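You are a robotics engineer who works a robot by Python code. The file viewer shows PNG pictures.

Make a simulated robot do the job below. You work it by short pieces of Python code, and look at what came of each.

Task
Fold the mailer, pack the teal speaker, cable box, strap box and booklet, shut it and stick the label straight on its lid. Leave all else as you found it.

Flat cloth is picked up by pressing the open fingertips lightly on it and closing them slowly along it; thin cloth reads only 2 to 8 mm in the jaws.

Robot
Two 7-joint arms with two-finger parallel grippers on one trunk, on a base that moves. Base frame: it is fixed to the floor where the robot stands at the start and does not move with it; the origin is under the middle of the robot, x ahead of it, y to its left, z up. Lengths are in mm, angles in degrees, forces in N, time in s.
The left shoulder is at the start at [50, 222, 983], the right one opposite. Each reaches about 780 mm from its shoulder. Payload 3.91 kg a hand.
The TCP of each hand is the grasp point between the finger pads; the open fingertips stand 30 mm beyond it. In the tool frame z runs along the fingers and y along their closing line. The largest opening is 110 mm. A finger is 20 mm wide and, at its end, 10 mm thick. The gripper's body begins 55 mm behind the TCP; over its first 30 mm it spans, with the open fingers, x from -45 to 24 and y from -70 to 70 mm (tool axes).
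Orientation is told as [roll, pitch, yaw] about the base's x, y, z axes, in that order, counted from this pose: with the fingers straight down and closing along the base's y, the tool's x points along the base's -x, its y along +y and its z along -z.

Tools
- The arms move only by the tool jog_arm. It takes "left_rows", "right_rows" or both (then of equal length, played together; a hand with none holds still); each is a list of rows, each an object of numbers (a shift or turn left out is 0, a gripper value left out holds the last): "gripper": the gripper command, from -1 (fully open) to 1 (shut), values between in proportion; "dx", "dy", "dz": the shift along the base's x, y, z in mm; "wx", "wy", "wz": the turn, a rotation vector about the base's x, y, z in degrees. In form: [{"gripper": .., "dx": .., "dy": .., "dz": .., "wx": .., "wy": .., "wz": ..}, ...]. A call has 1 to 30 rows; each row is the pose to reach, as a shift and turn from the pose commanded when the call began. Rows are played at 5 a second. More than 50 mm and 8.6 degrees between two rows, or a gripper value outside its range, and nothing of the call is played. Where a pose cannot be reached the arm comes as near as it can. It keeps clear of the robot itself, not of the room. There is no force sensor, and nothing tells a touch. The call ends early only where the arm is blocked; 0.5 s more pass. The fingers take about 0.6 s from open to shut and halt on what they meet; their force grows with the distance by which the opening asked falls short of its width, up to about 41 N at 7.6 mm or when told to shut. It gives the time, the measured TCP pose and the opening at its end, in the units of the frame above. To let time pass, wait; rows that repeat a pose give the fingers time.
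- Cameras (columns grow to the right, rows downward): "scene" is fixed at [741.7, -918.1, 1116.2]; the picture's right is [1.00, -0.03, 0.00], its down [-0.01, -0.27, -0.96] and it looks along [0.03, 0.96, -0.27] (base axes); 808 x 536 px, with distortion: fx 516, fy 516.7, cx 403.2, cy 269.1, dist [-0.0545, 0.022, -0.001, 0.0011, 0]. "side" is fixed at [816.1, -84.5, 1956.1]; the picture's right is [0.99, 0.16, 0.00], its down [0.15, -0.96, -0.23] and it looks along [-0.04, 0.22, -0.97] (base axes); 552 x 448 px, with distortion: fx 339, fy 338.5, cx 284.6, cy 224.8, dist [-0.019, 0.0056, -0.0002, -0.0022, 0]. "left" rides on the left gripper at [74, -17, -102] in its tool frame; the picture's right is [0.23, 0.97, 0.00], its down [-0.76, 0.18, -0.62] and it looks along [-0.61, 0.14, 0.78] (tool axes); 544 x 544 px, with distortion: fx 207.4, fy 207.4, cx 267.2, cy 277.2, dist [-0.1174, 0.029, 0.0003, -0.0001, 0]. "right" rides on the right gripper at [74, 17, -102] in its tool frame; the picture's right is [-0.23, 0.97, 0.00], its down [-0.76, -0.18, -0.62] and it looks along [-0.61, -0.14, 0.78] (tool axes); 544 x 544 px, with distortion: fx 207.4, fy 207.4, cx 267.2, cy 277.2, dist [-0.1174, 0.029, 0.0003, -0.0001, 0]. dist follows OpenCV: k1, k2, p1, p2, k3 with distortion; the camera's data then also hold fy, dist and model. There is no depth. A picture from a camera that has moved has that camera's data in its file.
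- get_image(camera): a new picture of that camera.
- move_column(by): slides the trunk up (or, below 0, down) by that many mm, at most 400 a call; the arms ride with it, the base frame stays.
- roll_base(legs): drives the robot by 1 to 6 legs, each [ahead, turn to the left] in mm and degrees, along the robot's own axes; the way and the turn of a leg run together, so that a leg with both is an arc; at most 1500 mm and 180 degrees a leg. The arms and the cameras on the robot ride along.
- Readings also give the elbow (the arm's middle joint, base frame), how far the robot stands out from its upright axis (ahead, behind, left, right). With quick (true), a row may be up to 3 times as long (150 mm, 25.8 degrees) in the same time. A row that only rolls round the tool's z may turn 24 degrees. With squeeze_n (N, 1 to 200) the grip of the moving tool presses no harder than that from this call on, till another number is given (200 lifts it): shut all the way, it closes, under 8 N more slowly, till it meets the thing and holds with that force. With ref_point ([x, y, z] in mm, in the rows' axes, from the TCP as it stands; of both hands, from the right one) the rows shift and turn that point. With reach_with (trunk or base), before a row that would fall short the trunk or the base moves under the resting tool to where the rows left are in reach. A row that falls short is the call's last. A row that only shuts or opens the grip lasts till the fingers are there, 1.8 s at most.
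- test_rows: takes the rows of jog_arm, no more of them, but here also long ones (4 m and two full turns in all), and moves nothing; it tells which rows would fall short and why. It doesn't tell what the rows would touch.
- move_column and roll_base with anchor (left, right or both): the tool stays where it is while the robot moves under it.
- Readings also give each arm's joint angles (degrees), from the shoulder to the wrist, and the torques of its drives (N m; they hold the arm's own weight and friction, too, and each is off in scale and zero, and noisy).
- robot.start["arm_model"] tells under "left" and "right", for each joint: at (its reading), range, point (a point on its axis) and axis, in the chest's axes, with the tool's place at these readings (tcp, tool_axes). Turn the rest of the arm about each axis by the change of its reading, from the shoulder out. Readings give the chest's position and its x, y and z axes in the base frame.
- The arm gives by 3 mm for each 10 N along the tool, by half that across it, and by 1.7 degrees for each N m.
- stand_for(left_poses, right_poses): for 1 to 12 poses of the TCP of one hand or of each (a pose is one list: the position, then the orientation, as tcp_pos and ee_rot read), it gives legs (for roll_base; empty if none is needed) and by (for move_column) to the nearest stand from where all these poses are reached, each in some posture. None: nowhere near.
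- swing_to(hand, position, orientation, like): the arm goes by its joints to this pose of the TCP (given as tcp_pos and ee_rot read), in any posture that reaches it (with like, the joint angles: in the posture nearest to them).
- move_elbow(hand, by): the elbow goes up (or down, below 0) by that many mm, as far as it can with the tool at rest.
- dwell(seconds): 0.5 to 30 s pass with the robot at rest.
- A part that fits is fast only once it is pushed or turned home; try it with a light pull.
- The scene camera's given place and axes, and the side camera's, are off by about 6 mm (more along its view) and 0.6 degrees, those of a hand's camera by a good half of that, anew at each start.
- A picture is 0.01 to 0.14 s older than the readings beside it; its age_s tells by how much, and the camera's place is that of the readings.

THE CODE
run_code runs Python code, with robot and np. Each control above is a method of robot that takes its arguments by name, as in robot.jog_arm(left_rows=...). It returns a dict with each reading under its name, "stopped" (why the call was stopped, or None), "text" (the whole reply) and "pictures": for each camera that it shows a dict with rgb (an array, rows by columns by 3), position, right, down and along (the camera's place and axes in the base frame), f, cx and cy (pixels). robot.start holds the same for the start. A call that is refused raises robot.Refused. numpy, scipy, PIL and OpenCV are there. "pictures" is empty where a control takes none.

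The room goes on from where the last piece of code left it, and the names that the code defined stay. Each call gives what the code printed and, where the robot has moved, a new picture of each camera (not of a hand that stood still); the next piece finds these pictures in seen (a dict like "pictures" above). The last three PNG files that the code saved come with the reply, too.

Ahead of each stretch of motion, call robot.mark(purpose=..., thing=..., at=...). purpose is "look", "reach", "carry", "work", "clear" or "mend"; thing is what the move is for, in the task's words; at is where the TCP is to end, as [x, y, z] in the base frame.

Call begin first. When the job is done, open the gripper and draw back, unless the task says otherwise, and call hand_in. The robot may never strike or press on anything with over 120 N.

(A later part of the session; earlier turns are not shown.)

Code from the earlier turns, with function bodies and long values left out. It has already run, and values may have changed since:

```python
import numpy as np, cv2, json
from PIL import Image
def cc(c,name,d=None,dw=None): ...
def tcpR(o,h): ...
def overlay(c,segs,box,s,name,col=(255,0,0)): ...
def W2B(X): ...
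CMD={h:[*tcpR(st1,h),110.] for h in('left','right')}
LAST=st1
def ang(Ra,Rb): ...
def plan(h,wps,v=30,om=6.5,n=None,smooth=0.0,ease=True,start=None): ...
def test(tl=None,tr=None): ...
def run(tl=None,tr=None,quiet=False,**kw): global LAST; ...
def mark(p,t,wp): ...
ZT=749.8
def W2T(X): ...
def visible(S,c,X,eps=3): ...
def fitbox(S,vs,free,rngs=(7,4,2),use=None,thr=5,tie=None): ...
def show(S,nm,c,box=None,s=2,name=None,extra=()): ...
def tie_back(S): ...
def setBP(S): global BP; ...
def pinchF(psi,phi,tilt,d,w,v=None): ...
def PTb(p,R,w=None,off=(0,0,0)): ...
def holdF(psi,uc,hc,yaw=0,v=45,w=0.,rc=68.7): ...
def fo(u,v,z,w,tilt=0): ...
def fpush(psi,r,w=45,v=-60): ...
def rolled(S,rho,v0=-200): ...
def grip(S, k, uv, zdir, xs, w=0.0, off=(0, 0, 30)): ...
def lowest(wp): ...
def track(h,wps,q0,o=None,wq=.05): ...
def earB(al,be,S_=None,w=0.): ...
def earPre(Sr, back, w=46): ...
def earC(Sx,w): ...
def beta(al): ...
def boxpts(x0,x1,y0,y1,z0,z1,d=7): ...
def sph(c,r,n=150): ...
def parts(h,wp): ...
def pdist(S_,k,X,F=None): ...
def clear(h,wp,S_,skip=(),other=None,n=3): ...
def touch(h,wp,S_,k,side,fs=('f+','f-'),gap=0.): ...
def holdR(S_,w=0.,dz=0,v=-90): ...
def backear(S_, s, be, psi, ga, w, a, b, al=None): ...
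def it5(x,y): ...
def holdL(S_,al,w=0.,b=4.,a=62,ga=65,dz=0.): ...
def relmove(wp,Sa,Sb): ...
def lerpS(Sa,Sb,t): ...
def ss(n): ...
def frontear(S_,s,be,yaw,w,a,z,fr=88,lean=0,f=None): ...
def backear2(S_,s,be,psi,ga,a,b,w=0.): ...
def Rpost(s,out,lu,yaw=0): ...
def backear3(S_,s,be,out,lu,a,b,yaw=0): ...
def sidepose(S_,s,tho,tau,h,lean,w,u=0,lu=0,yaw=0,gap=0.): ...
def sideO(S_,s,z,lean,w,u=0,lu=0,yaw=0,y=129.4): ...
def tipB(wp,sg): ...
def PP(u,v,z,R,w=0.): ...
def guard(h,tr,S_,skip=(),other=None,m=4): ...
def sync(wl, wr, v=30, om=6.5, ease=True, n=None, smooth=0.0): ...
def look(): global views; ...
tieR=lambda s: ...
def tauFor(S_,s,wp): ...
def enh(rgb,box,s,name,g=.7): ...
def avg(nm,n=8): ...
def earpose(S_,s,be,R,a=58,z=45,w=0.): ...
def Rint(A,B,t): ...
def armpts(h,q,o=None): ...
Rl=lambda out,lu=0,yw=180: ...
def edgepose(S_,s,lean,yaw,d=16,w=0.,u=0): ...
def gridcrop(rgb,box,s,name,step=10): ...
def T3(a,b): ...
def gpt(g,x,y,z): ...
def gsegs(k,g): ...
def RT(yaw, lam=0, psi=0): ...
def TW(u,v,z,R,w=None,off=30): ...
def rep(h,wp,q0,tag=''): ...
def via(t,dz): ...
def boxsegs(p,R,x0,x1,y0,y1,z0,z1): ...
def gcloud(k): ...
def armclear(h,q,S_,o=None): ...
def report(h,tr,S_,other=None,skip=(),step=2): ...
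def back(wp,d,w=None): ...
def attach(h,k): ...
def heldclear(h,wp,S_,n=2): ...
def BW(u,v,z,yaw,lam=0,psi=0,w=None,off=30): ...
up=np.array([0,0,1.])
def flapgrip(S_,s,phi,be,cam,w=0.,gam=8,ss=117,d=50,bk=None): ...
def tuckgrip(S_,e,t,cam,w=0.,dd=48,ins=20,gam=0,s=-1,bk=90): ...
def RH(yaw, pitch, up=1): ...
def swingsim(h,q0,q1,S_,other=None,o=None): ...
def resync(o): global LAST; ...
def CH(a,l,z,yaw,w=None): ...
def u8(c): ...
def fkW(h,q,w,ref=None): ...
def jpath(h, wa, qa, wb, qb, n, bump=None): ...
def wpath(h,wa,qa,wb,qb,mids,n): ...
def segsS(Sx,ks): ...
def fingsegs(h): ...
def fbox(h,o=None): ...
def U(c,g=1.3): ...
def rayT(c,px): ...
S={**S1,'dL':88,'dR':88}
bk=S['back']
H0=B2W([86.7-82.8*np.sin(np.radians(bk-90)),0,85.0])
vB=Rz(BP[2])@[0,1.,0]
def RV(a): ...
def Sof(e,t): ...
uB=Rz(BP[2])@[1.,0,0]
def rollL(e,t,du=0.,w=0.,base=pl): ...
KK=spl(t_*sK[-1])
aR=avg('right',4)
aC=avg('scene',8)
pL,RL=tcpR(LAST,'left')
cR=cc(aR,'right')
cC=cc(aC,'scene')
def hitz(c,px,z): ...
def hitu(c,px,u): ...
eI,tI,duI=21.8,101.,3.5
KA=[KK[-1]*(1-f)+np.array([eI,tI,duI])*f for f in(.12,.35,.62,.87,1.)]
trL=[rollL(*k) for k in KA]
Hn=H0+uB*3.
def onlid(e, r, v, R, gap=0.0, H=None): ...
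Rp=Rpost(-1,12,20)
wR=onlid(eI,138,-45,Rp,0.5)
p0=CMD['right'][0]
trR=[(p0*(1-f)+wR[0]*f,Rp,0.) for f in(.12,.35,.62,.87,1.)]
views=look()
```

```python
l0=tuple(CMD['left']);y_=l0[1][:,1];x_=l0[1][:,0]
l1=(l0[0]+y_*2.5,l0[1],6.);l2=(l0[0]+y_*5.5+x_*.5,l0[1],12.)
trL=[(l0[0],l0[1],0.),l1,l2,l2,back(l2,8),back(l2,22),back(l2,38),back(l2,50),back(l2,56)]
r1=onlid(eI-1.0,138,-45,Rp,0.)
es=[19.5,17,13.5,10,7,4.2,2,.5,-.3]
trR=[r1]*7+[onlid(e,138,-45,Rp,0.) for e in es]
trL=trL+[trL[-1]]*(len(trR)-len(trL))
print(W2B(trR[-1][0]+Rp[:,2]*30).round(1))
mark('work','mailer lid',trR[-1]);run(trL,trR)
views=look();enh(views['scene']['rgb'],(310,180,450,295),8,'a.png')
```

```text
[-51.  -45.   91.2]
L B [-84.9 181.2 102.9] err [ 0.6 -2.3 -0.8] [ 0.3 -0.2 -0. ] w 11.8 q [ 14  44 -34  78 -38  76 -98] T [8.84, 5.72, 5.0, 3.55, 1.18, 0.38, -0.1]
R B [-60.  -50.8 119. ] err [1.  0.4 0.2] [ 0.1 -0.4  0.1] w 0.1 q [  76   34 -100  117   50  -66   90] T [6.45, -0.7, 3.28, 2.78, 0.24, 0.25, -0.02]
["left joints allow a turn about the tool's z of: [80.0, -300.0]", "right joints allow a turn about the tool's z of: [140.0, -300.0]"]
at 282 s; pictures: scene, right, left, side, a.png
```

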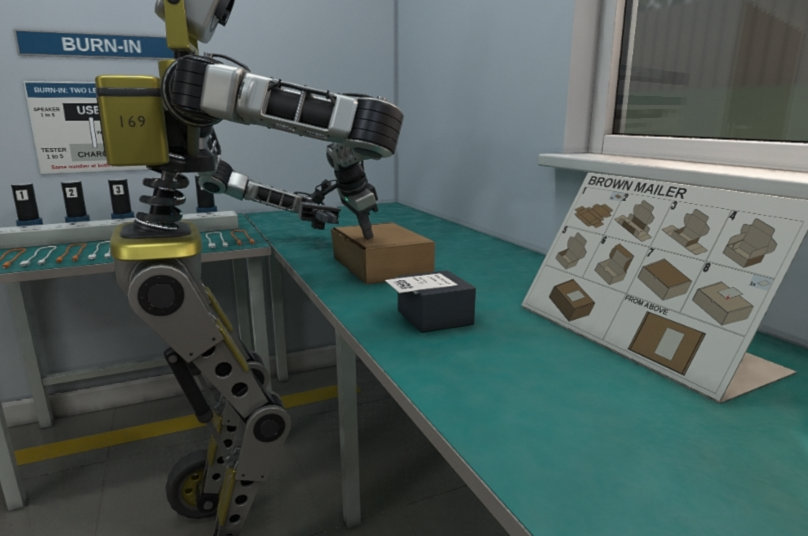

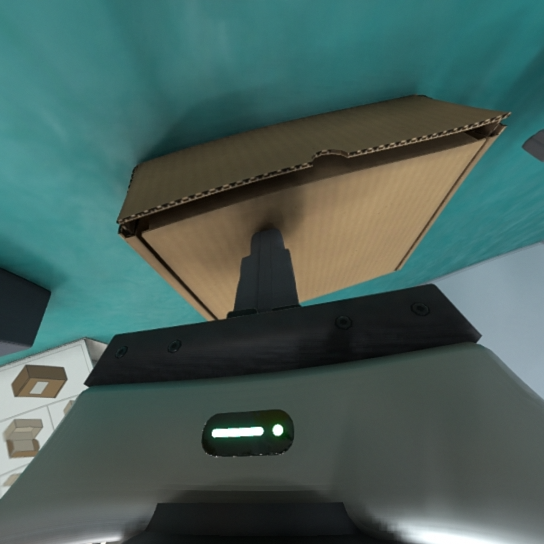

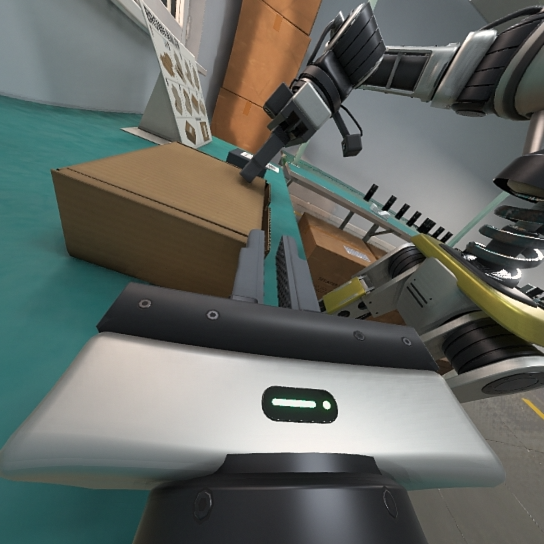

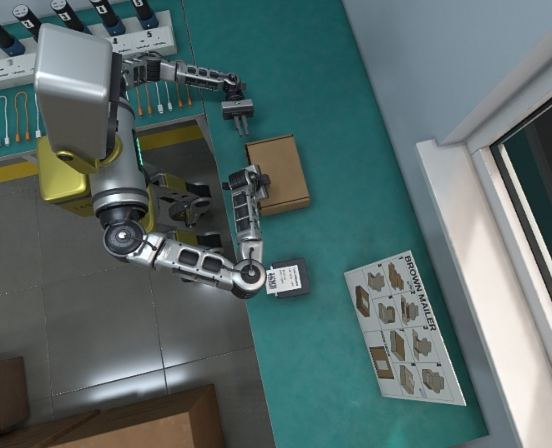

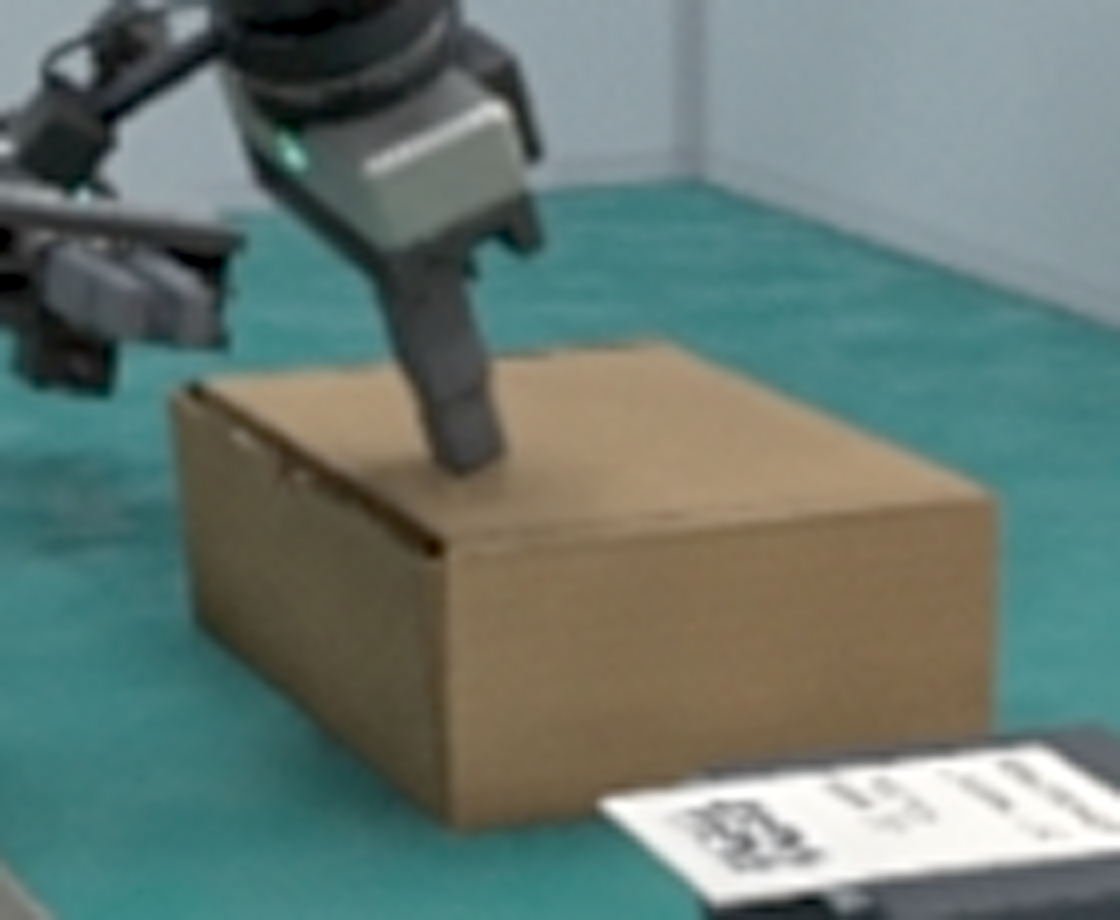

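```python
aR=avg('right',4);aL=avg('left',4);aC=avg('scene',8);aS=avg('side',8)
enh(aR['rgb'],(100,80,530,330),3,'a.png');enh(aL['rgb'],(40,120,310,300),5,'b.png')
Sx={**S,'lid':180-bk-0,'tuck':90}
S1=fitbox(Sx,[('scene',aC),('side',aS)],['u','v','yaw','front','back','lid'],(4,2))
S2=fitbox(S1,[('right',aR),('left',aL),('scene',aC),('side',aS)],['u','v','yaw','front','back','lid'],(6,4,2))
```

```text
n [160, 173] med 0.28 {'u': -11.3, 'v': -53.3, 'yaw': -0.7, 'front': 91.7, 'back': 91.2, 'lid': 88.5}
n [128, 115, 147, 173] med 0.46 {'u': -11.5, 'v': -53.6, 'yaw': -0.5, 'front': 92.6, 'back': 92.0, 'lid': 87.2}
at 282 s; pictures: a.png, b.png
```

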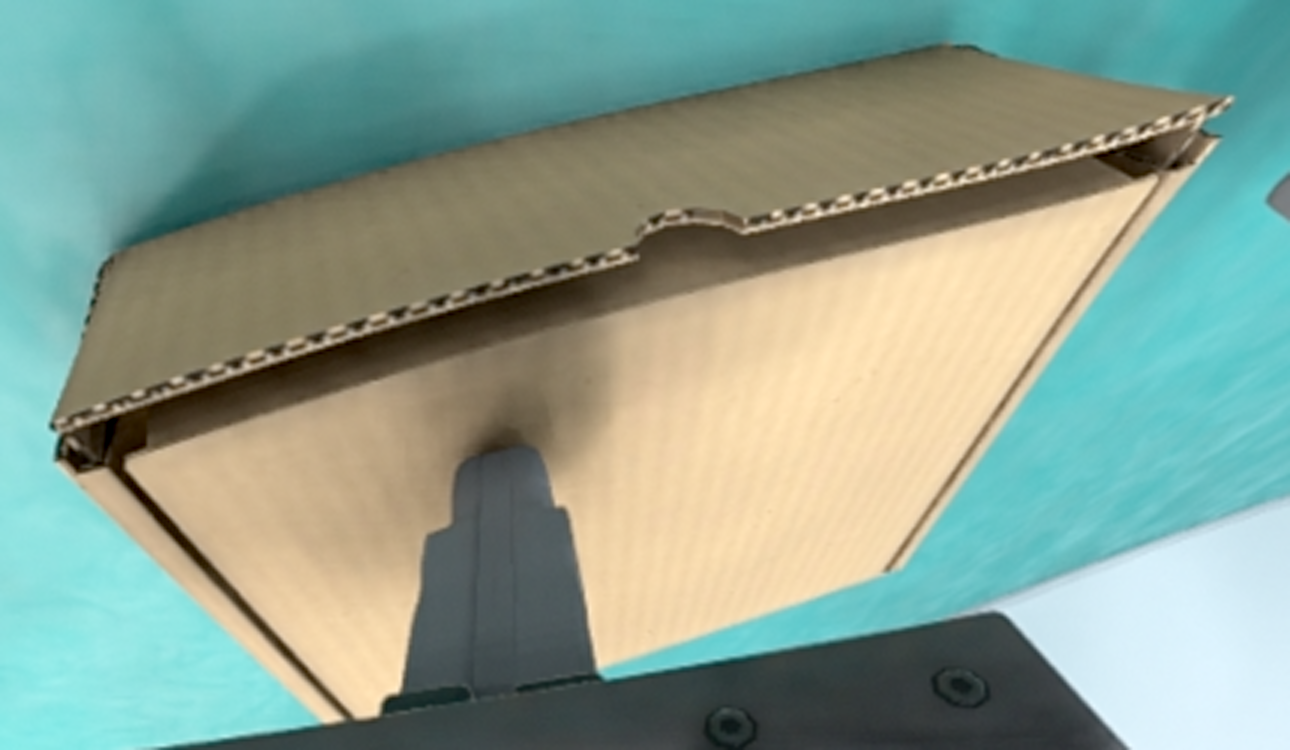

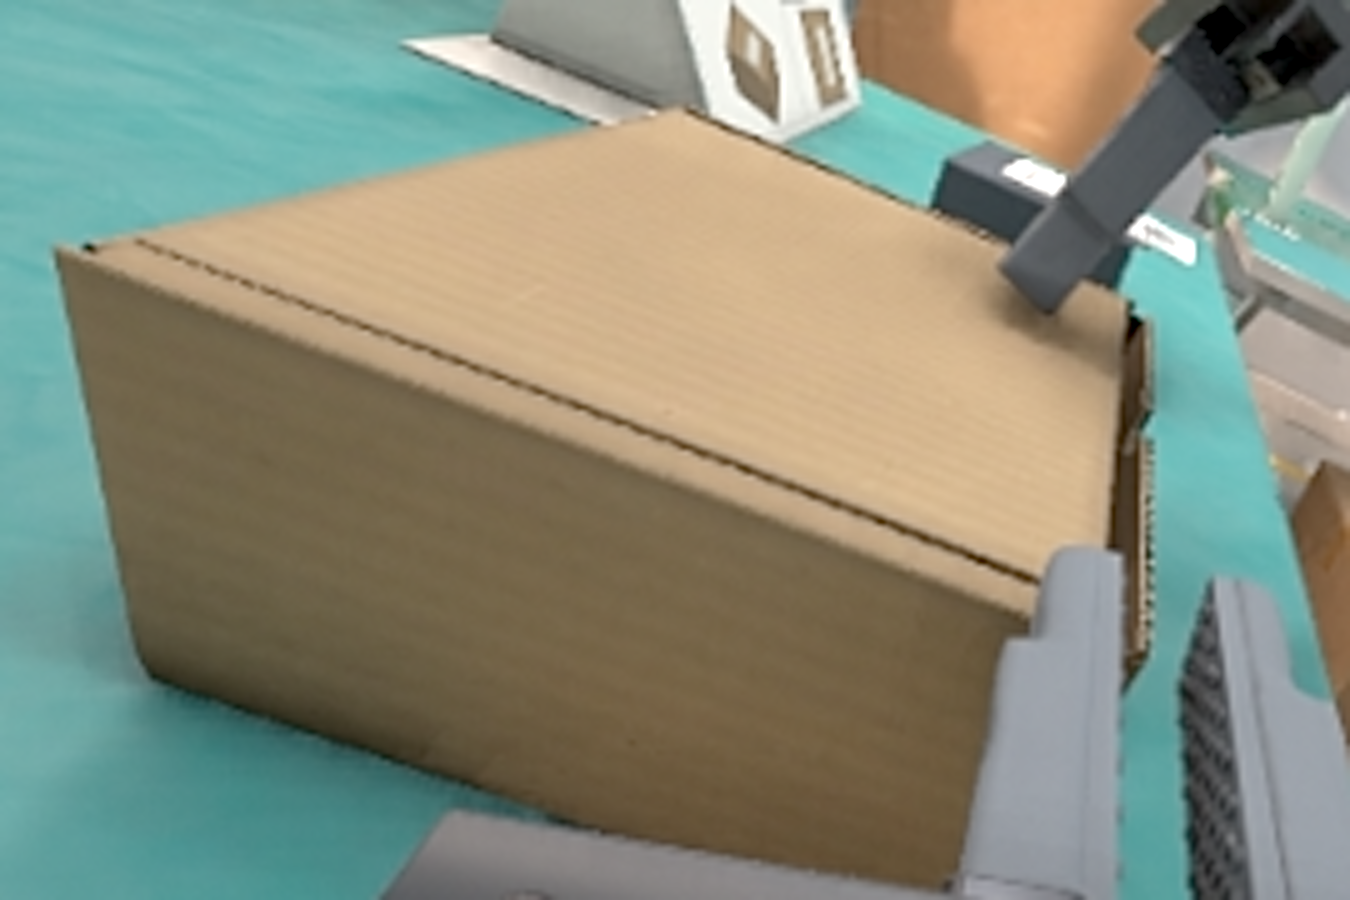

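```python
h1=onlid(-1.2,138,-45,Rp);h2=onlid(-2.0,138,-45,Rp)
mark('work','mailer lid',h2);run(None,[h1,h2,h2])
upw=lambda wp,dz,w=None:(wp[0]+up*dz,wp[1],wp[2] if w is None else w)
trR=[upw(h2,z) for z in(3,9,18,29,36)]
mark('clear','mailer lid',trR[-1]);run(None,trR)
aR=avg('right',3);aL=avg('left',3);aC=avg('scene',6);aS=avg('side',6)
enh(aR['rgb'],(100,50,530,330),3,'a.png');enh(aL['rgb'],(40,120,310,300),5,'b.png');enh(aC['rgb'],(310,180,450,295),8,'c.png')
```

```text
L B [-85.  181.3 103.1] err [ 0.6 -2.2 -0.6] [ 0.3 -0.2 -0. ] w 11.8 q [ 14  45 -34  78 -38  76 -98] T [8.57, 6.02, 5.14, 3.57, 1.21, 0.38, -0.11]
R B [-60.7 -50.3 115.7] err [0.5 0.9 1.2] [ 0.1 -0.2  0.1] w 0.1 q [  77   34 -102  117   51  -66   90] T [6.64, 0.19, 3.44, 2.32, 0.0, 0.25, -0.06]
["right joints allow a turn about the tool's z of: [140.0, -300.0]"]
L B [-85.  181.3 102.9] err [ 0.6 -2.2 -0.8] [ 0.3 -0.2 -0. ] w 11.8 q [ 14  44 -34  78 -38  76 -98] T [8.82, 5.62, 5.03, 3.66, 1.17, 0.35, -0.11]
R B [-59.5 -49.6 149.6] err [ 1.7  1.6 -0.9] [ 0.  -0.3  0. ] w 0.1 q [ 80  35 -99 119  56 -69  89] T [7.4, 0.61, 4.1, 2.0, -0.31, 0.39, -0.09]
["right joints allow a turn about the tool's z of: [140.0, -290.0]"]
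at 284 s; pictures: scene, right, side, a.png, b.png, c.png
```

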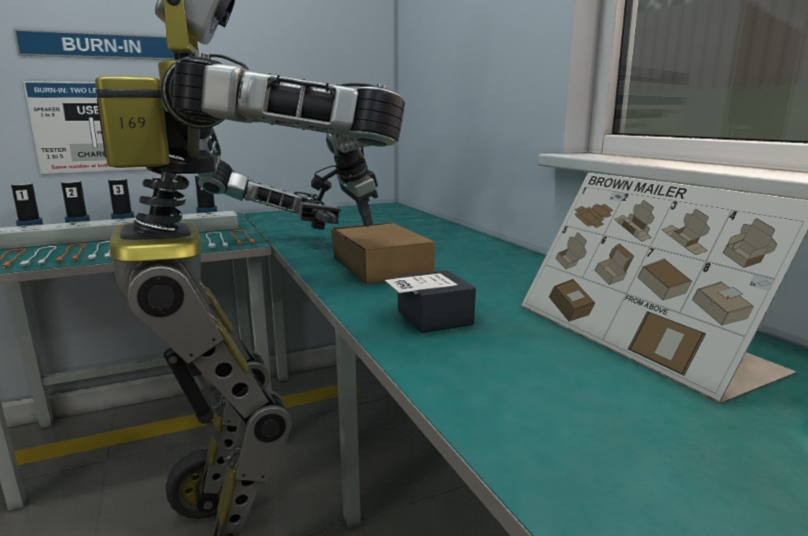

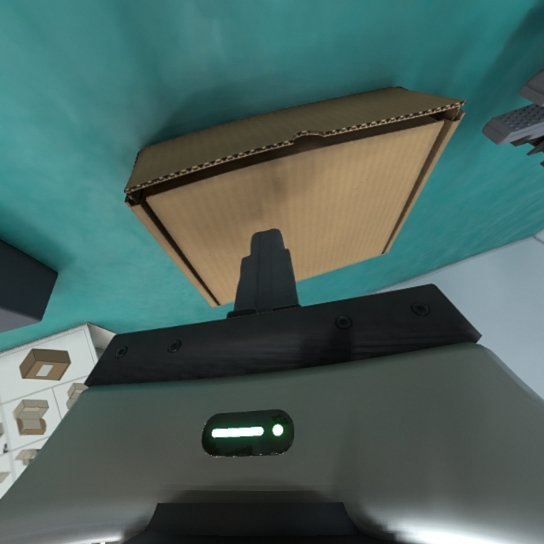

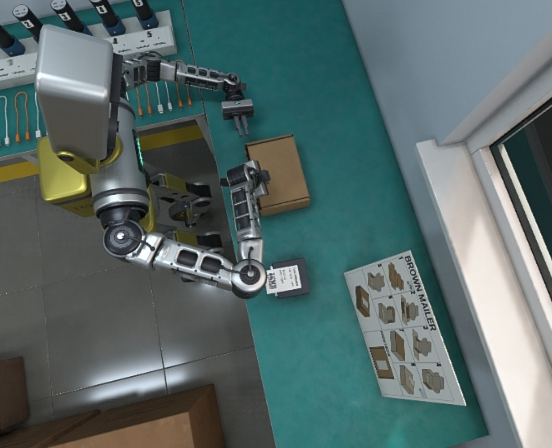

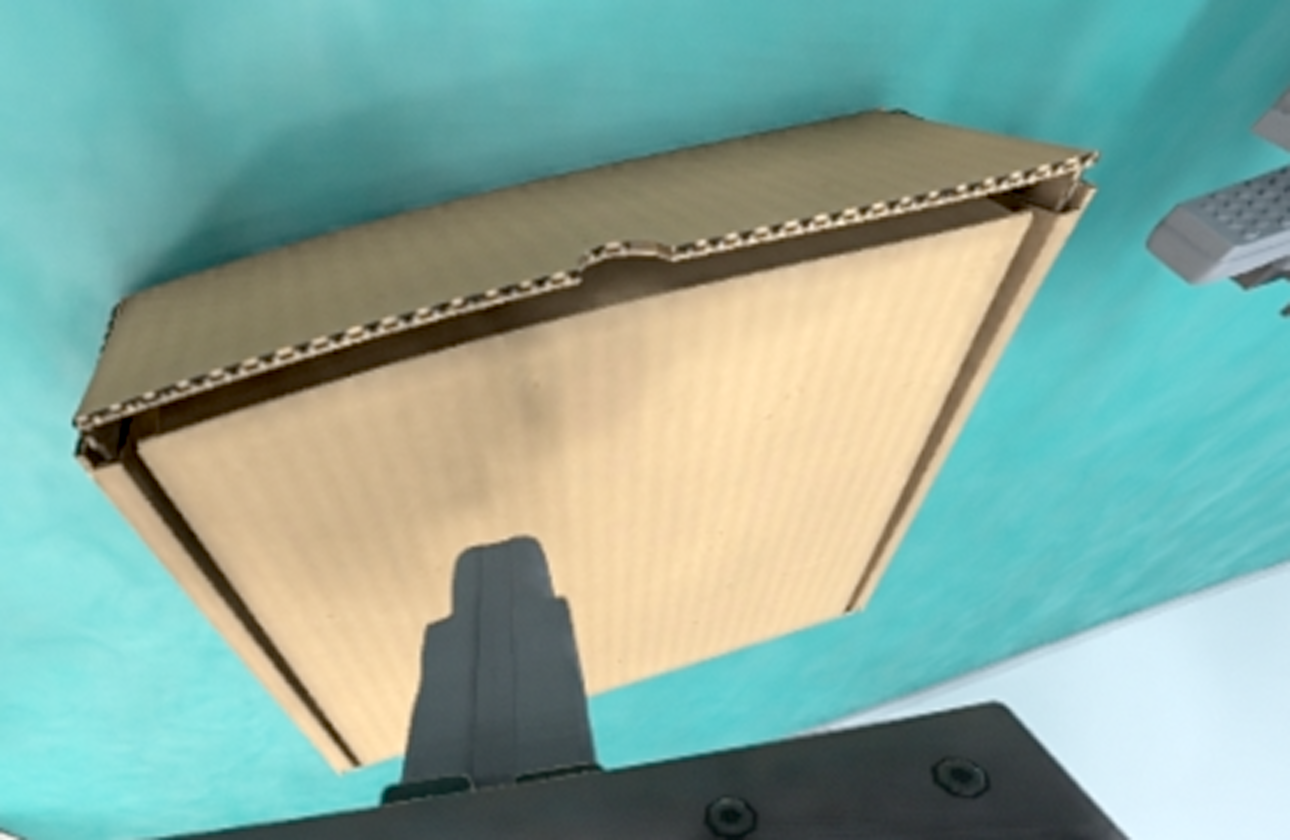

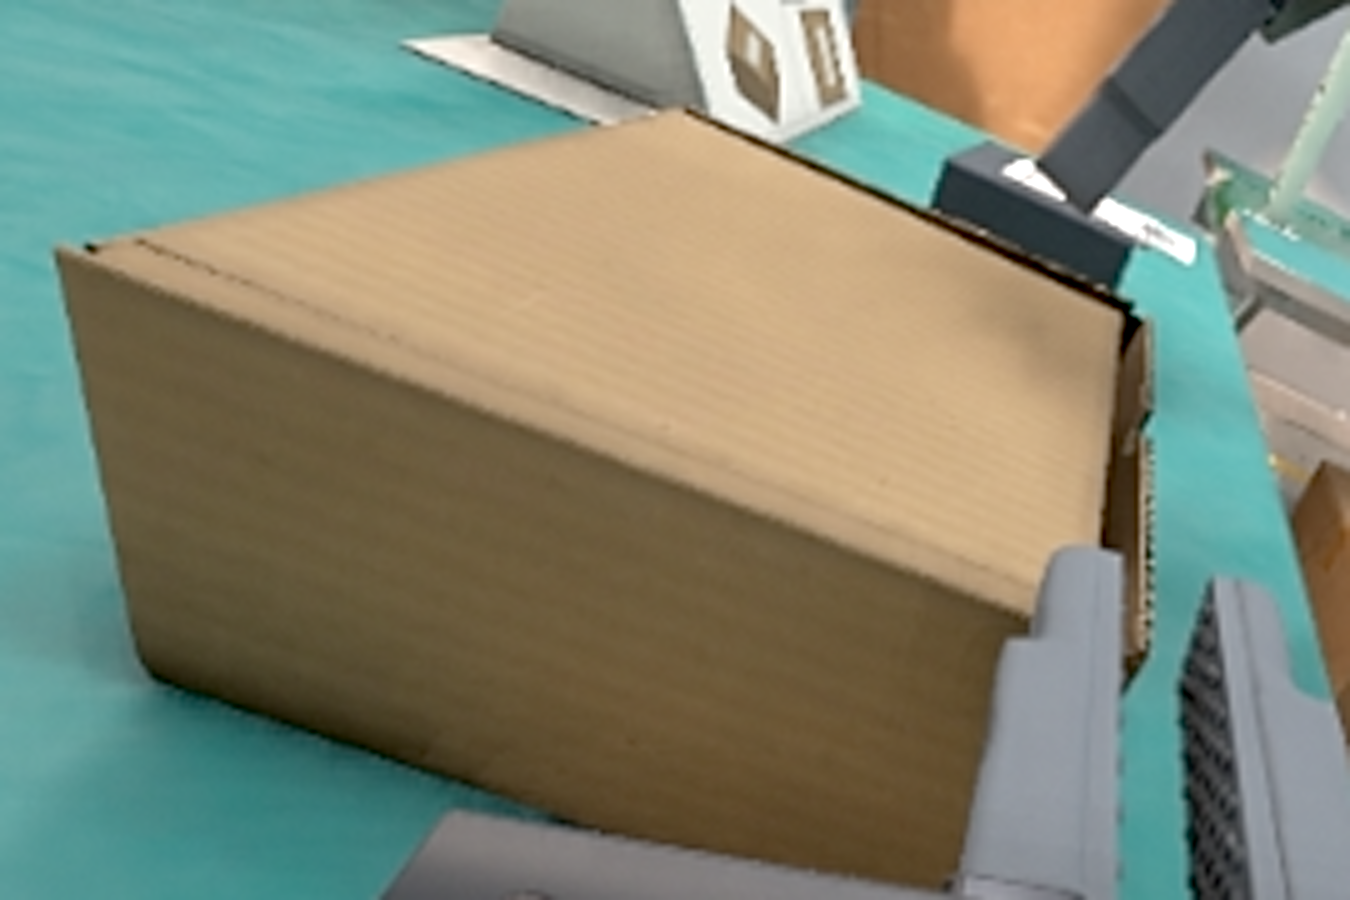

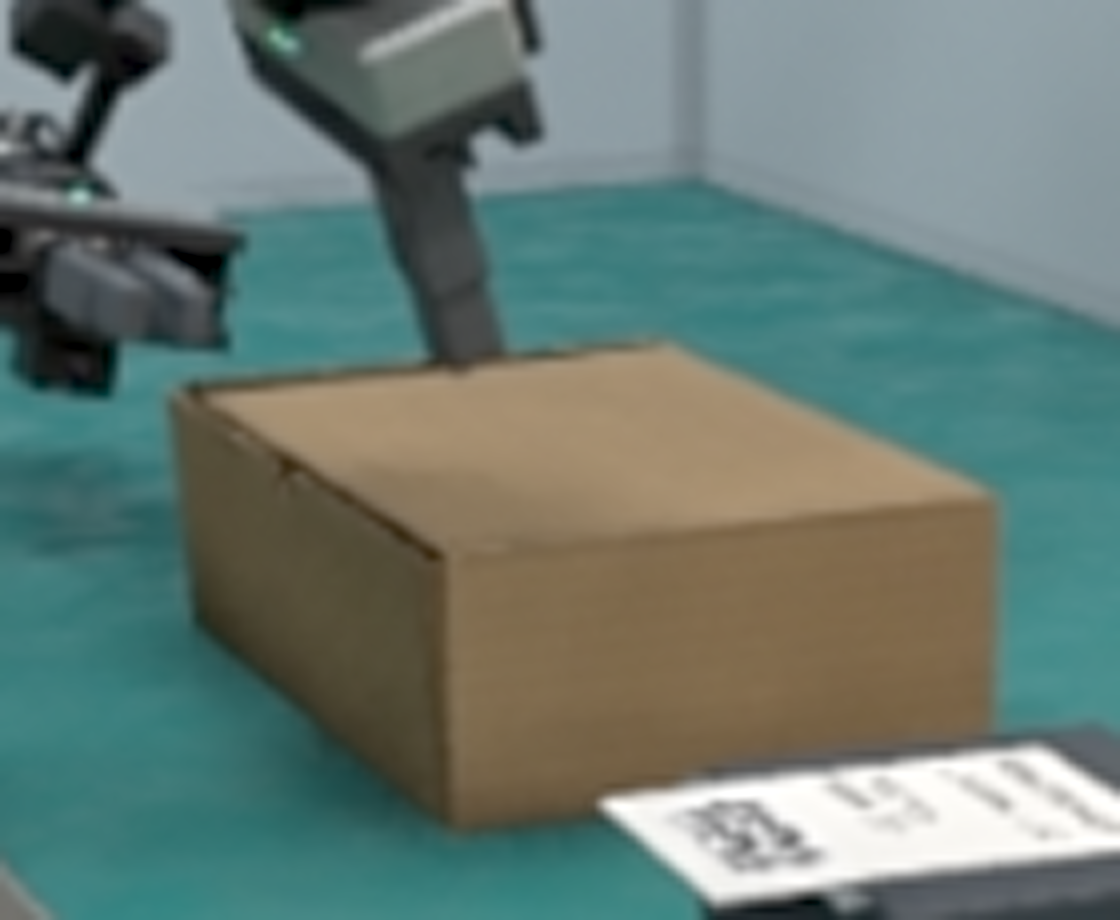

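```python
cR=cc(aR,'right');cL=cc(aL,'left');cC=cc(aC,'scene');cS=cc(aS,'side')
gridcrop(aS['rgb'],(235,125,325,225),10,'a.png');gridcrop(aS['rgb'],(258,252,318,305),16,'b.png',5)
S={**S,'lid':180-bk+1,'tuck':89}
def RLab(yaw,pitch): return RH(yaw,pitch,-1)
LY=-3.8;Ln=np.array([-140.1,-422.3]);ld=np.array([np.cos(np.radians(LY)),np.sin(np.radians(LY))])
labw=lambda ins,dz=0,w=24.,pitch=0:TW(*(Ln+ld*ins),73+dz,RLab(LY,pitch),w)
preL=labw(-14);R0=CMD['right'][1];print('turn',ang(R0,preL[1]))
wps=[TW(-95,-190,150,Rint(R0,preL[1],.3),10.),TW(-160,-345,125,Rint(R0,preL[1],.72),24.),TW(-172,-415,80,Rint(R0,preL[1],.97),24.),labw(-26),preL]
trR=plan('right',wps,v=30,om=6,smooth=.8)
print(len(trR));report('right',trR,S,[tuple(CMD['left'])],step=2);test(None,trR)
```

```text
turn 113.77706099302658
22
0 [ -65. -102.  124.] 0 f-/lid:36 f+/lid:38 arm/front:196 [ 81.  35. -99. 120.  55. -70.  89.] 0.0
2 [ -74. -130.  131.] 3 f-/lid:44 f+/lid:45 arm/front:207 [  84.   37. -102.  126.   50.  -76.   88.] 0.0
4 [ -85. -161.  141.] 7 f+/front:49 f-/iR:51 arm/front:213 [  86.   38. -107.  133.   44.  -84.   87.] 0.0
6 [ -97. -194.  147.] 10 f+/front:53 f+/oR:53 arm/front:222 [  88.   40. -113.  140.   35.  -91.   85.] 0.0
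8 [-111. -231.  143.] 14 f+/oR:63 f+/bR:64 arm/front:211 [  87.   41. -123.  143.   23.  -98.   82.] 8.6
10 [-127. -269.  137.] 17 f+/oR:85 f+/bR:87 arm/front:202 [  84.   41. -136.  143.    5. -106.   81.] 20.8
12 [-143. -307.  131.] 20 f+/disp:73 f-/disp:76 arm/disp:194 [  77.   48. -146.  143.  -20. -110.   72.] 17.2
14 [-157. -342.  123.] 24 f+/disp:42 f-/disp:59 arm/disp:206 [  68.   65. -146.  142.  -42. -103.   58.] 0.0
16 [-164. -373.  108.] 24 f+/disp:26 f-/disp:47 arm/disp:198 [  61.   69. -146.  133.  -57. -100.   56.] 0.0
18 [-169. -401.   89.] 24 f+/disp:24 body/table:27 arm/disp:197 [  55.   69. -146.  121.  -66. -102.   57.] 0.0
20 [-158. -419.   75.] 24 body/table:6 f+/disp:12 arm/disp:181 [  53.   66. -146.  110.  -69. -104.   58.] 0.0
21 [-154. -421.   73.] 24 body/table:4 f+/disp:8 arm/disp:180 [  53.   66. -146.  109.  -69. -103.   59.] 0.0
TEST right hand would fall short: row 9, 10, 11, 12, 13, 14, 15, 16, 17, 18 (row 9: joint 4 at its end (1 is at the shoulder); short by 7.0 mm and 2.0 degrees; another posture of the arm reaches the last pose; with reach_with the robot looks for a place from which the rows are in reach)
at 284 s; pictures: scene, side, a.png, b.png
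```

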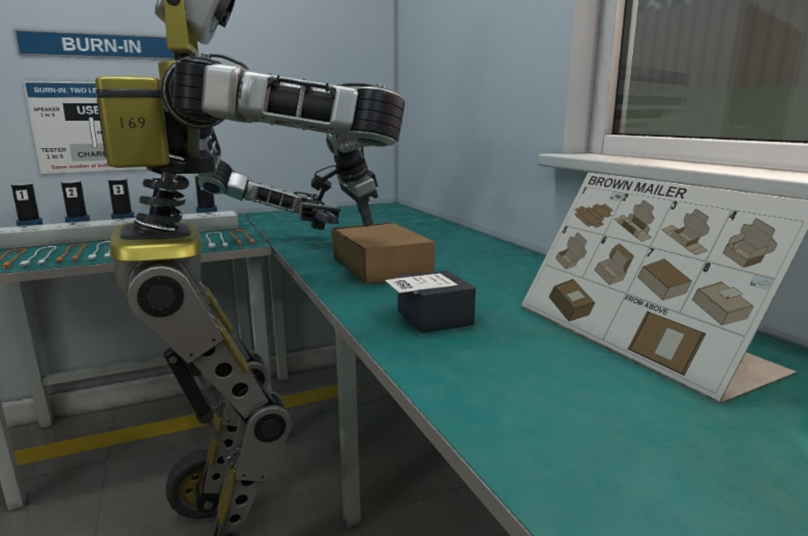

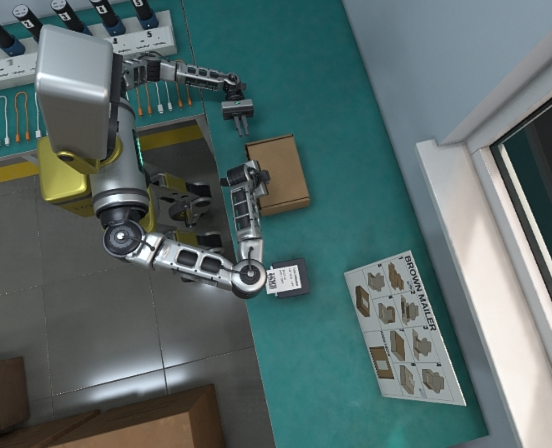

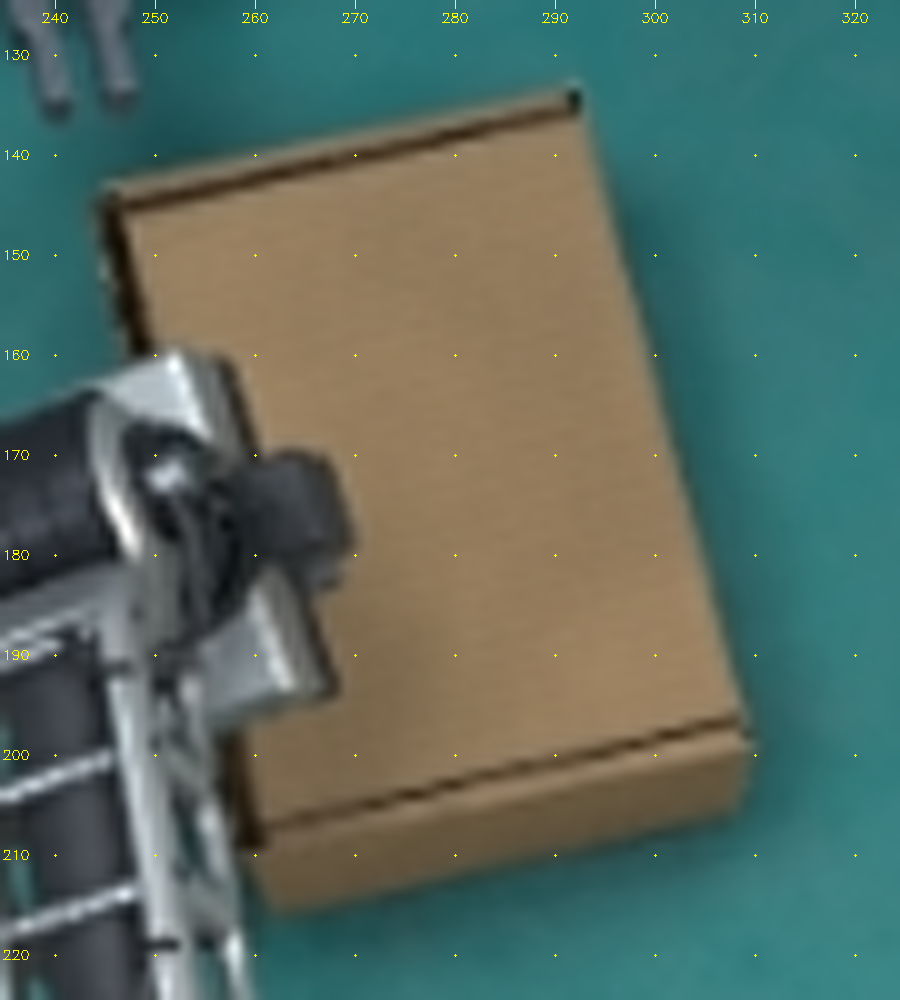

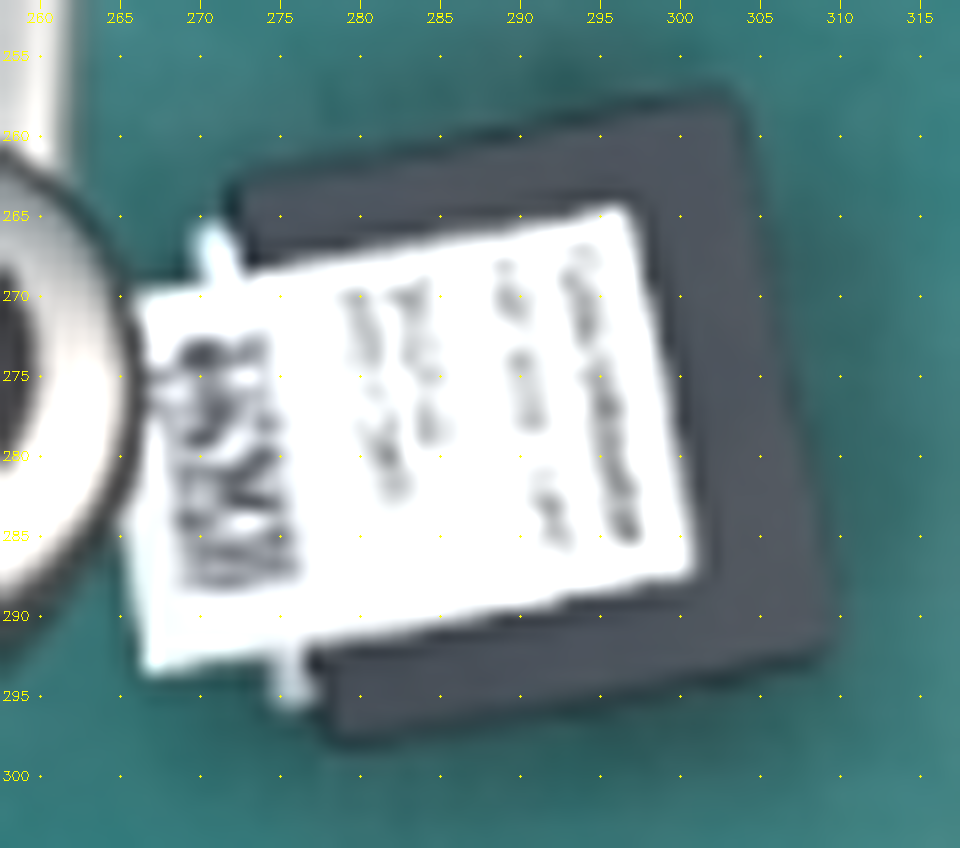

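```python
def hitT(c,px,z):
    o_,d=rayT(c,px);return W2T(o_+d*(ZT+z-o_[2])/d[2]).round(1)
for nm,px,z in[('FL',(246.8,145.9),84),('BL',(292.8,136.3),87),('BR',(309,195.8),87),('FR',(260.5,207.2),84)]: print('lid',nm,hitT(cS,px,z))
for px in[(266.6,293.4),(300.8,287.2),(296.4,264.5),(266.3,269.6),(274.6,294),(269.8,267)]: print('label',hitT(cS,px,73))
preL=labw(-14,pitch=2)
wps=[TW(-52,-190,140,Rint(R0,preL[1],.28),10.),TW(-85,-285,118,Rint(R0,preL[1],.62),24.),TW(-160,-375,92,Rint(R0,preL[1],.92),24.),labw(-34,2,pitch=2),preL]
trR=plan('right',wps,v=30,om=6,smooth=.8)
print(len(trR));report('right',trR,S,[tuple(CMD['left'])],step=1);test(None,trR)
rep('right',preL,[53,66,-146,109,-69,-103,59]);rep('right',preL,[5,80,-88,103,-86,-84,66])
```

```text
lid FL [-95.2  64.1  84. ]
lid BL [74.  60.7 87. ]
lid BR [  74.1 -171.1   87. ]
lid FR [ -97.8 -171.    84. ]
label [-142.8 -459.    73. ]
label [ -29.1 -466.    73. ]
label [ -25. -390.   73.]
label [-126.4 -382.9   73. ]
label [-117.8 -467.1   73. ]
label [-113.2 -377.2   73. ]
22
0 [ -63. -103.  124.] 0 f-/lid:36 f+/lid:37 arm/front:196 [ 81.  35. -99. 120.  55. -70.  89.] 0.0
1 [ -61. -116.  126.] 2 f-/lid:38 f+/lid:39 arm/front:200 [  82.   36. -100.  122.   54.  -72.   87.] 0.0
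2 [ -59. -133.  129.] 4 f-/lid:41 f+/lid:42 arm/front:203 [  84.   37. -102.  124.   51.  -74.   85.] 0.0
3 [ -57. -150.  132.] 6 f-/iR:44 f-/bR:44 arm/front:199 [  85.   38. -105.  126.   48.  -77.   83.] 0.0
4 [ -55. -167.  135.] 7 f+/iR:45 f+/bR:45 arm/front:198 [  86.   40. -107.  128.   44.  -79.   81.] 0.0
5 [ -54. -184.  137.] 9 f+/iR:43 f+/bR:43 arm/front:196 [  87.   41. -110.  130.   40.  -81.   79.] 0.0
6 [ -56. -200.  137.] 11 f+/oR:42 f+/bR:42 arm/front:194 [  88.   42. -113.  132.   35.  -84.   78.] 0.0
7 [ -60. -215.  134.] 14 f+/oR:44 f+/bR:44 arm/front:188 [  88.   43. -117.  134.   29.  -86.   77.] 0.0
8 [ -65. -230.  130.] 16 f+/oR:50 f+/bR:50 arm/front:184 [  87.   43. -121.  136.   22.  -89.   75.] 0.0
9 [ -70. -245.  127.] 18 f+/oR:55 f+/bR:55 arm/front:179 [  87.   44. -126.  137.   15.  -92.   74.] 0.0
10 [ -76. -259.  124.] 20 f+/oR:63 f+/bR:63 arm/front:177 [  86.   45. -131.  138.    7.  -94.   73.] 0.0
11 [ -81. -274.  120.] 22 f+/oR:71 f+/bR:71 arm/front:177 [  85.   45. -136.  138.   -0.  -97.   72.] 0.0
12 [ -89. -288.  117.] 24 f-/disp:79 f+/disp:82 arm/disp:178 [  84.   46. -142.  138.   -8. -100.   71.] 0.0
13 [-100. -304.  113.] 24 f+/disp:64 f-/disp:65 arm/disp:174 [  81.   48. -146.  138.  -18. -103.   68.] 0.0
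14 [-113. -320.  108.] 24 f+/disp:47 f-/disp:52 arm/disp:168 [  75.   53. -146.  136.  -30. -103.   62.] 0.0
15 [-126. -336.  104.] 24 f+/disp:29 f-/disp:41 arm/disp:171 [  69.   57. -146.  134.  -40. -103.   58.] 0.0
16 [-139. -351.   99.] 24 f+/disp:11 f-/disp:34 arm/disp:176 [  64.   61. -146.  131.  -50. -103.   55.] 0.0
17 [-152. -368.   94.] 24 f+/disp:10 f-/disp:31 arm/disp:182 [  59.   64. -146.  126.  -58. -102.   54.] 0.0
18 [-162. -388.   87.] 24 f+/disp:17 body/table:25 arm/disp:187 [  56.   66. -146.  121.  -65. -102.   54.] 0.0
19 [-165. -408.   80.] 24 body/table:14 f+/disp:19 arm/disp:187 [  54.   67. -146.  115.  -69. -102.   56.] 0.0
20 [-158. -418.   75.] 24 body/table:9 f+/disp:13 arm/disp:182 [  54.   67. -146.  112.  -69. -101.   57.] 0.0
21 [-154. -421.   73.] 24 body/table:7 f+/disp:9 arm/disp:176 [  55.   67. -146.  111.  -69. -100.   58.] 0.0
TEST every row is in reach
 right [  55.   67. -146.  111.  -69. -101.   58.] 0.0 d 364.0 elbow [-328. -544.  331.] wrist [-373. -407.   81.]
 right [  6.  75. -87. 111. -81. -84.  54.] 0.0 d 364.0 elbow [-410. -559.  324.] wrist [-373. -407.   81.]
at 284 s; pictures: scene, side
```

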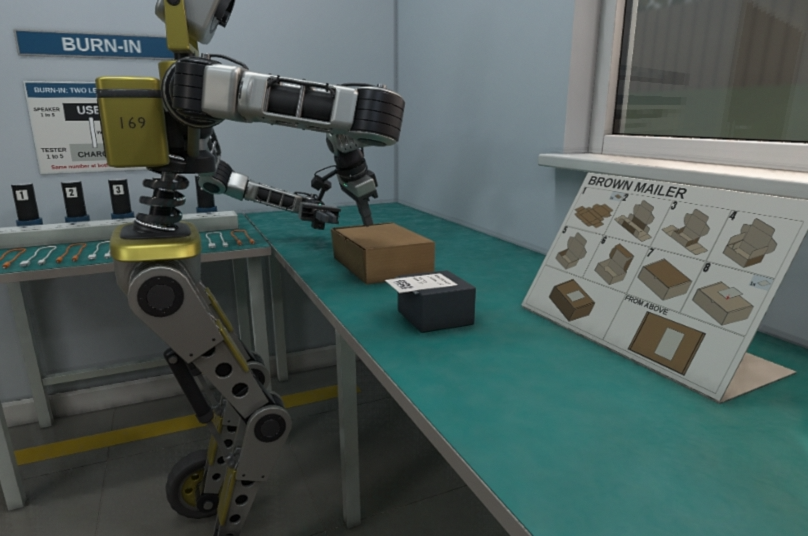

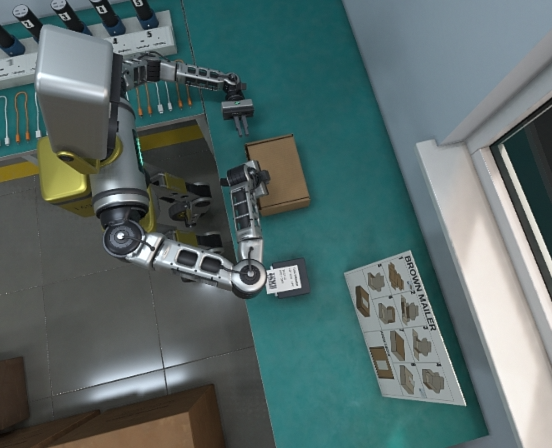

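```python
preL=labw(-12,1,pitch=3)
wps=[TW(-52,-190,140,Rint(R0,preL[1],.28),10.),TW(-88,-283,118,Rint(R0,preL[1],.62),24.),TW(-170,-365,96,Rint(R0,preL[1],.92),24.),labw(-36,4,pitch=3),preL]
trR=plan('right',wps,v=28,om=6,smooth=.7)
print([clear('right',w,S,(),None,1) for w in trR[10:]])
guard('right',trR,S,m=6);o=test(None,trR)
if 'every row' in o['text']:
    mark('reach','label',preL);run(None,trR)
    aR=avg('right',4);gridcrop(aR['rgb'],(170,100,370,310),5,'a.png')
```

```text
['f+/oR:61', 'f+/oR:68', 'f+/oR:79', 'f-/disp:71', 'f+/disp:56', 'f+/disp:40', 'f+/disp:24', 'f+/disp:19', 'f+/disp:25', 'body/table:25', 'body/table:15', 'body/table:11', 'f+/disp:7']
TEST every row is in reach
L B [-85.  181.1 102.9] err [ 0.6 -2.4 -0.8] [ 0.3 -0.2 -0. ] w 11.8 q [ 14  44 -34  78 -38  76 -98] T [8.81, 6.06, 5.01, 3.62, 1.18, 0.35, -0.11]
R B [-170.1 -363.6   74.5] err [ 2.6  1.7 -1.1] [-0.  -0.1  0.2] w 23.9 q [  41   73 -126  112  -74  -92   55] T [2.42, 9.11, 1.22, 3.59, -0.4, -0.86, -0.11]
["right joints allow a turn about the tool's z of: [110.0, -230.0]"]
at 289 s; pictures: scene, right, side, a.png
```

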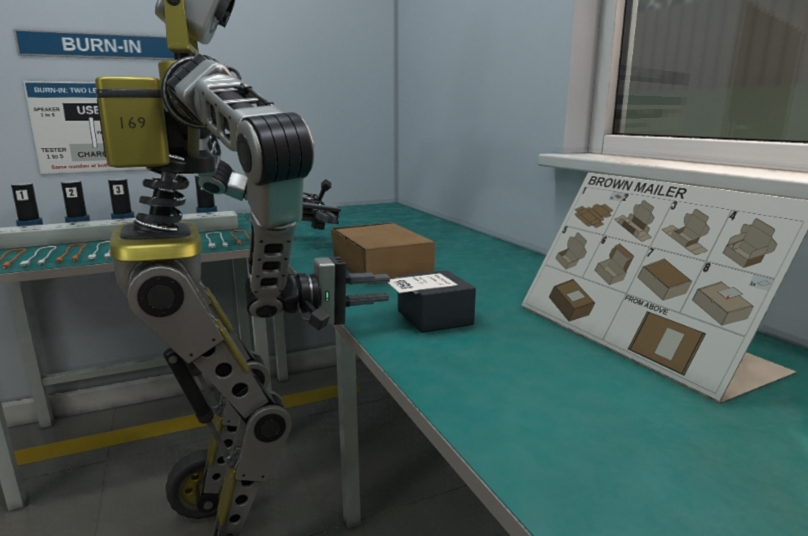

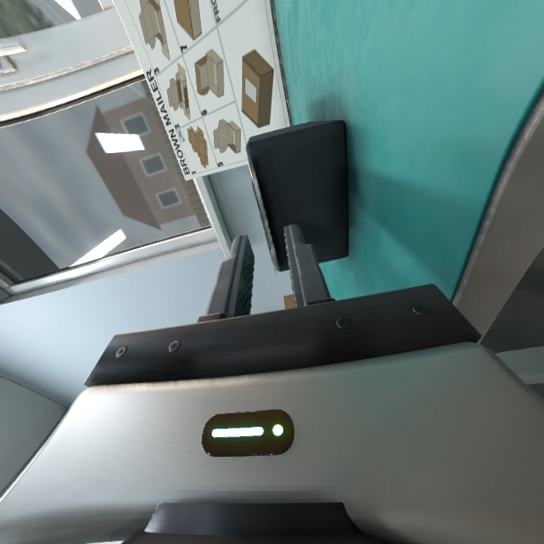

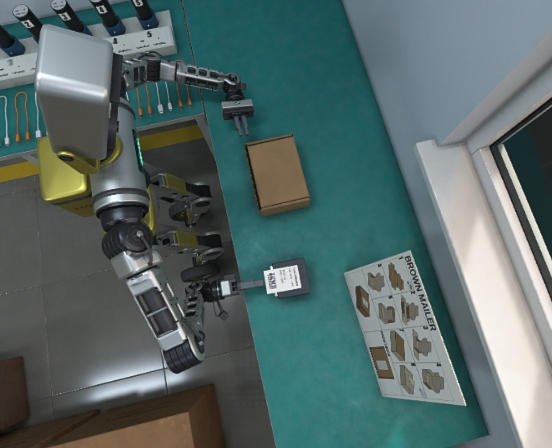

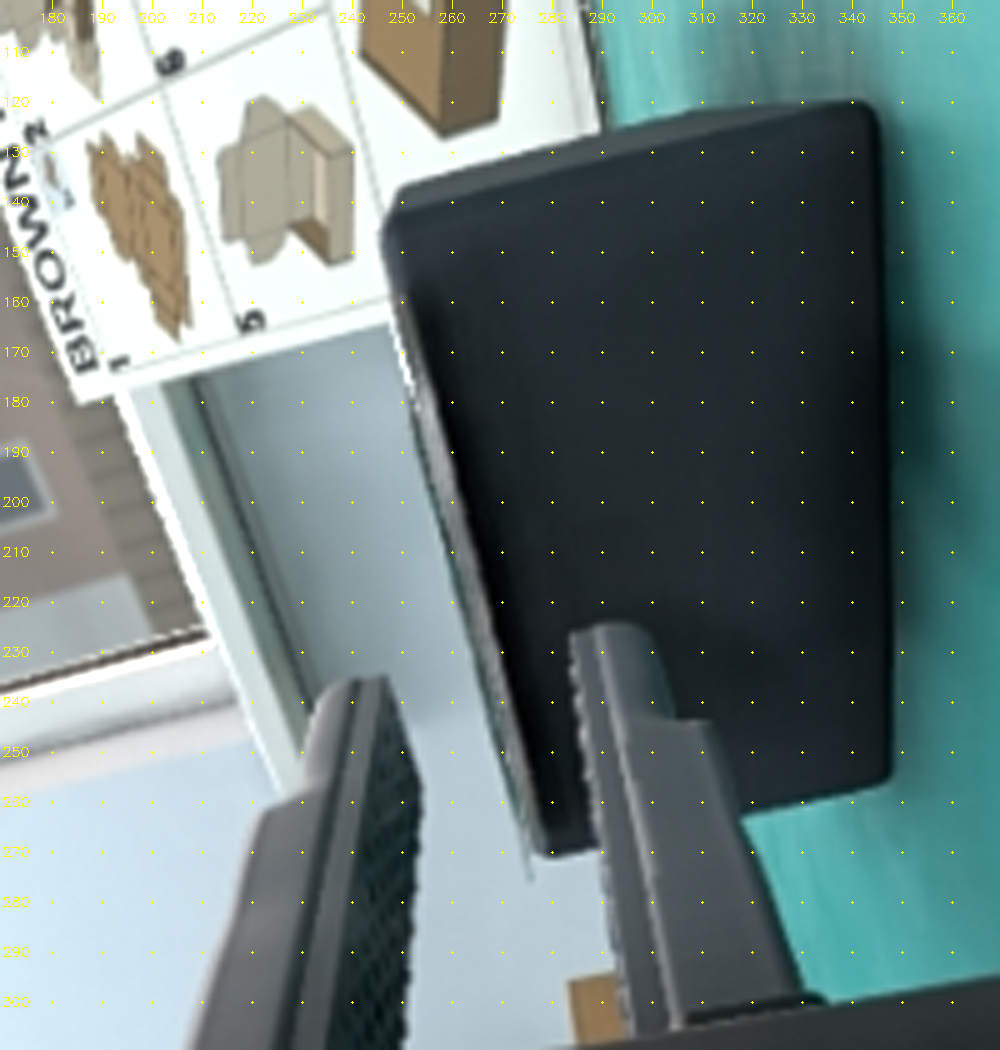

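```python
aS=avg('side',10);aC=avg('scene',8);cR=cc(aR,'right');cS=cc(aS,'side');cC=cc(aC,'scene')
pR,RR=tcpR(LAST,'right')
print('tip T',W2T(pR+RR[:,2]*30).round(1),'cam T',W2T(cR['position']).round(1))
a=overlay(cc(U(aS,1.),'side'),fbox('right'),(236,255,306,303),14,None);Image.fromarray(a).save('a.png')
a=overlay(cc(U(aC,1.1),'scene'),fbox('right'),(335,255,480,340),8,None);Image.fromarray(a).save('b.png')
enh(aR['rgb'],(235,140,305,290),8,'c.png',.6)
for px in[(275.8,275.8),(251,178),(262,222)]:
    o_,d=rayT(cR,px);a=W2T(o_);b=W2T(o_+d)-a;print(px,[(a+b*(u-a[0])/b[0]).round(1).tolist() for u in(-143,-138,-116)])
```

```text
tip T [-149.4 -419.7   73. ] cam T [-280.9 -481.2   62.7]
(275.8, 275.8) [[-143.0, -387.1, 72.6], [-138.0, -383.7, 73.0], [-116.0, -368.6, 74.5]]
(251, 178) [[-143.0, -462.6, 72.2], [-138.0, -462.0, 72.5], [-116.0, -459.0, 74.1]]
(262, 222) [[-143.0, -433.2, 72.5], [-138.0, -431.5, 72.9], [-116.0, -423.9, 74.4]]
at 289 s; pictures: a.png, b.png, c.png
```

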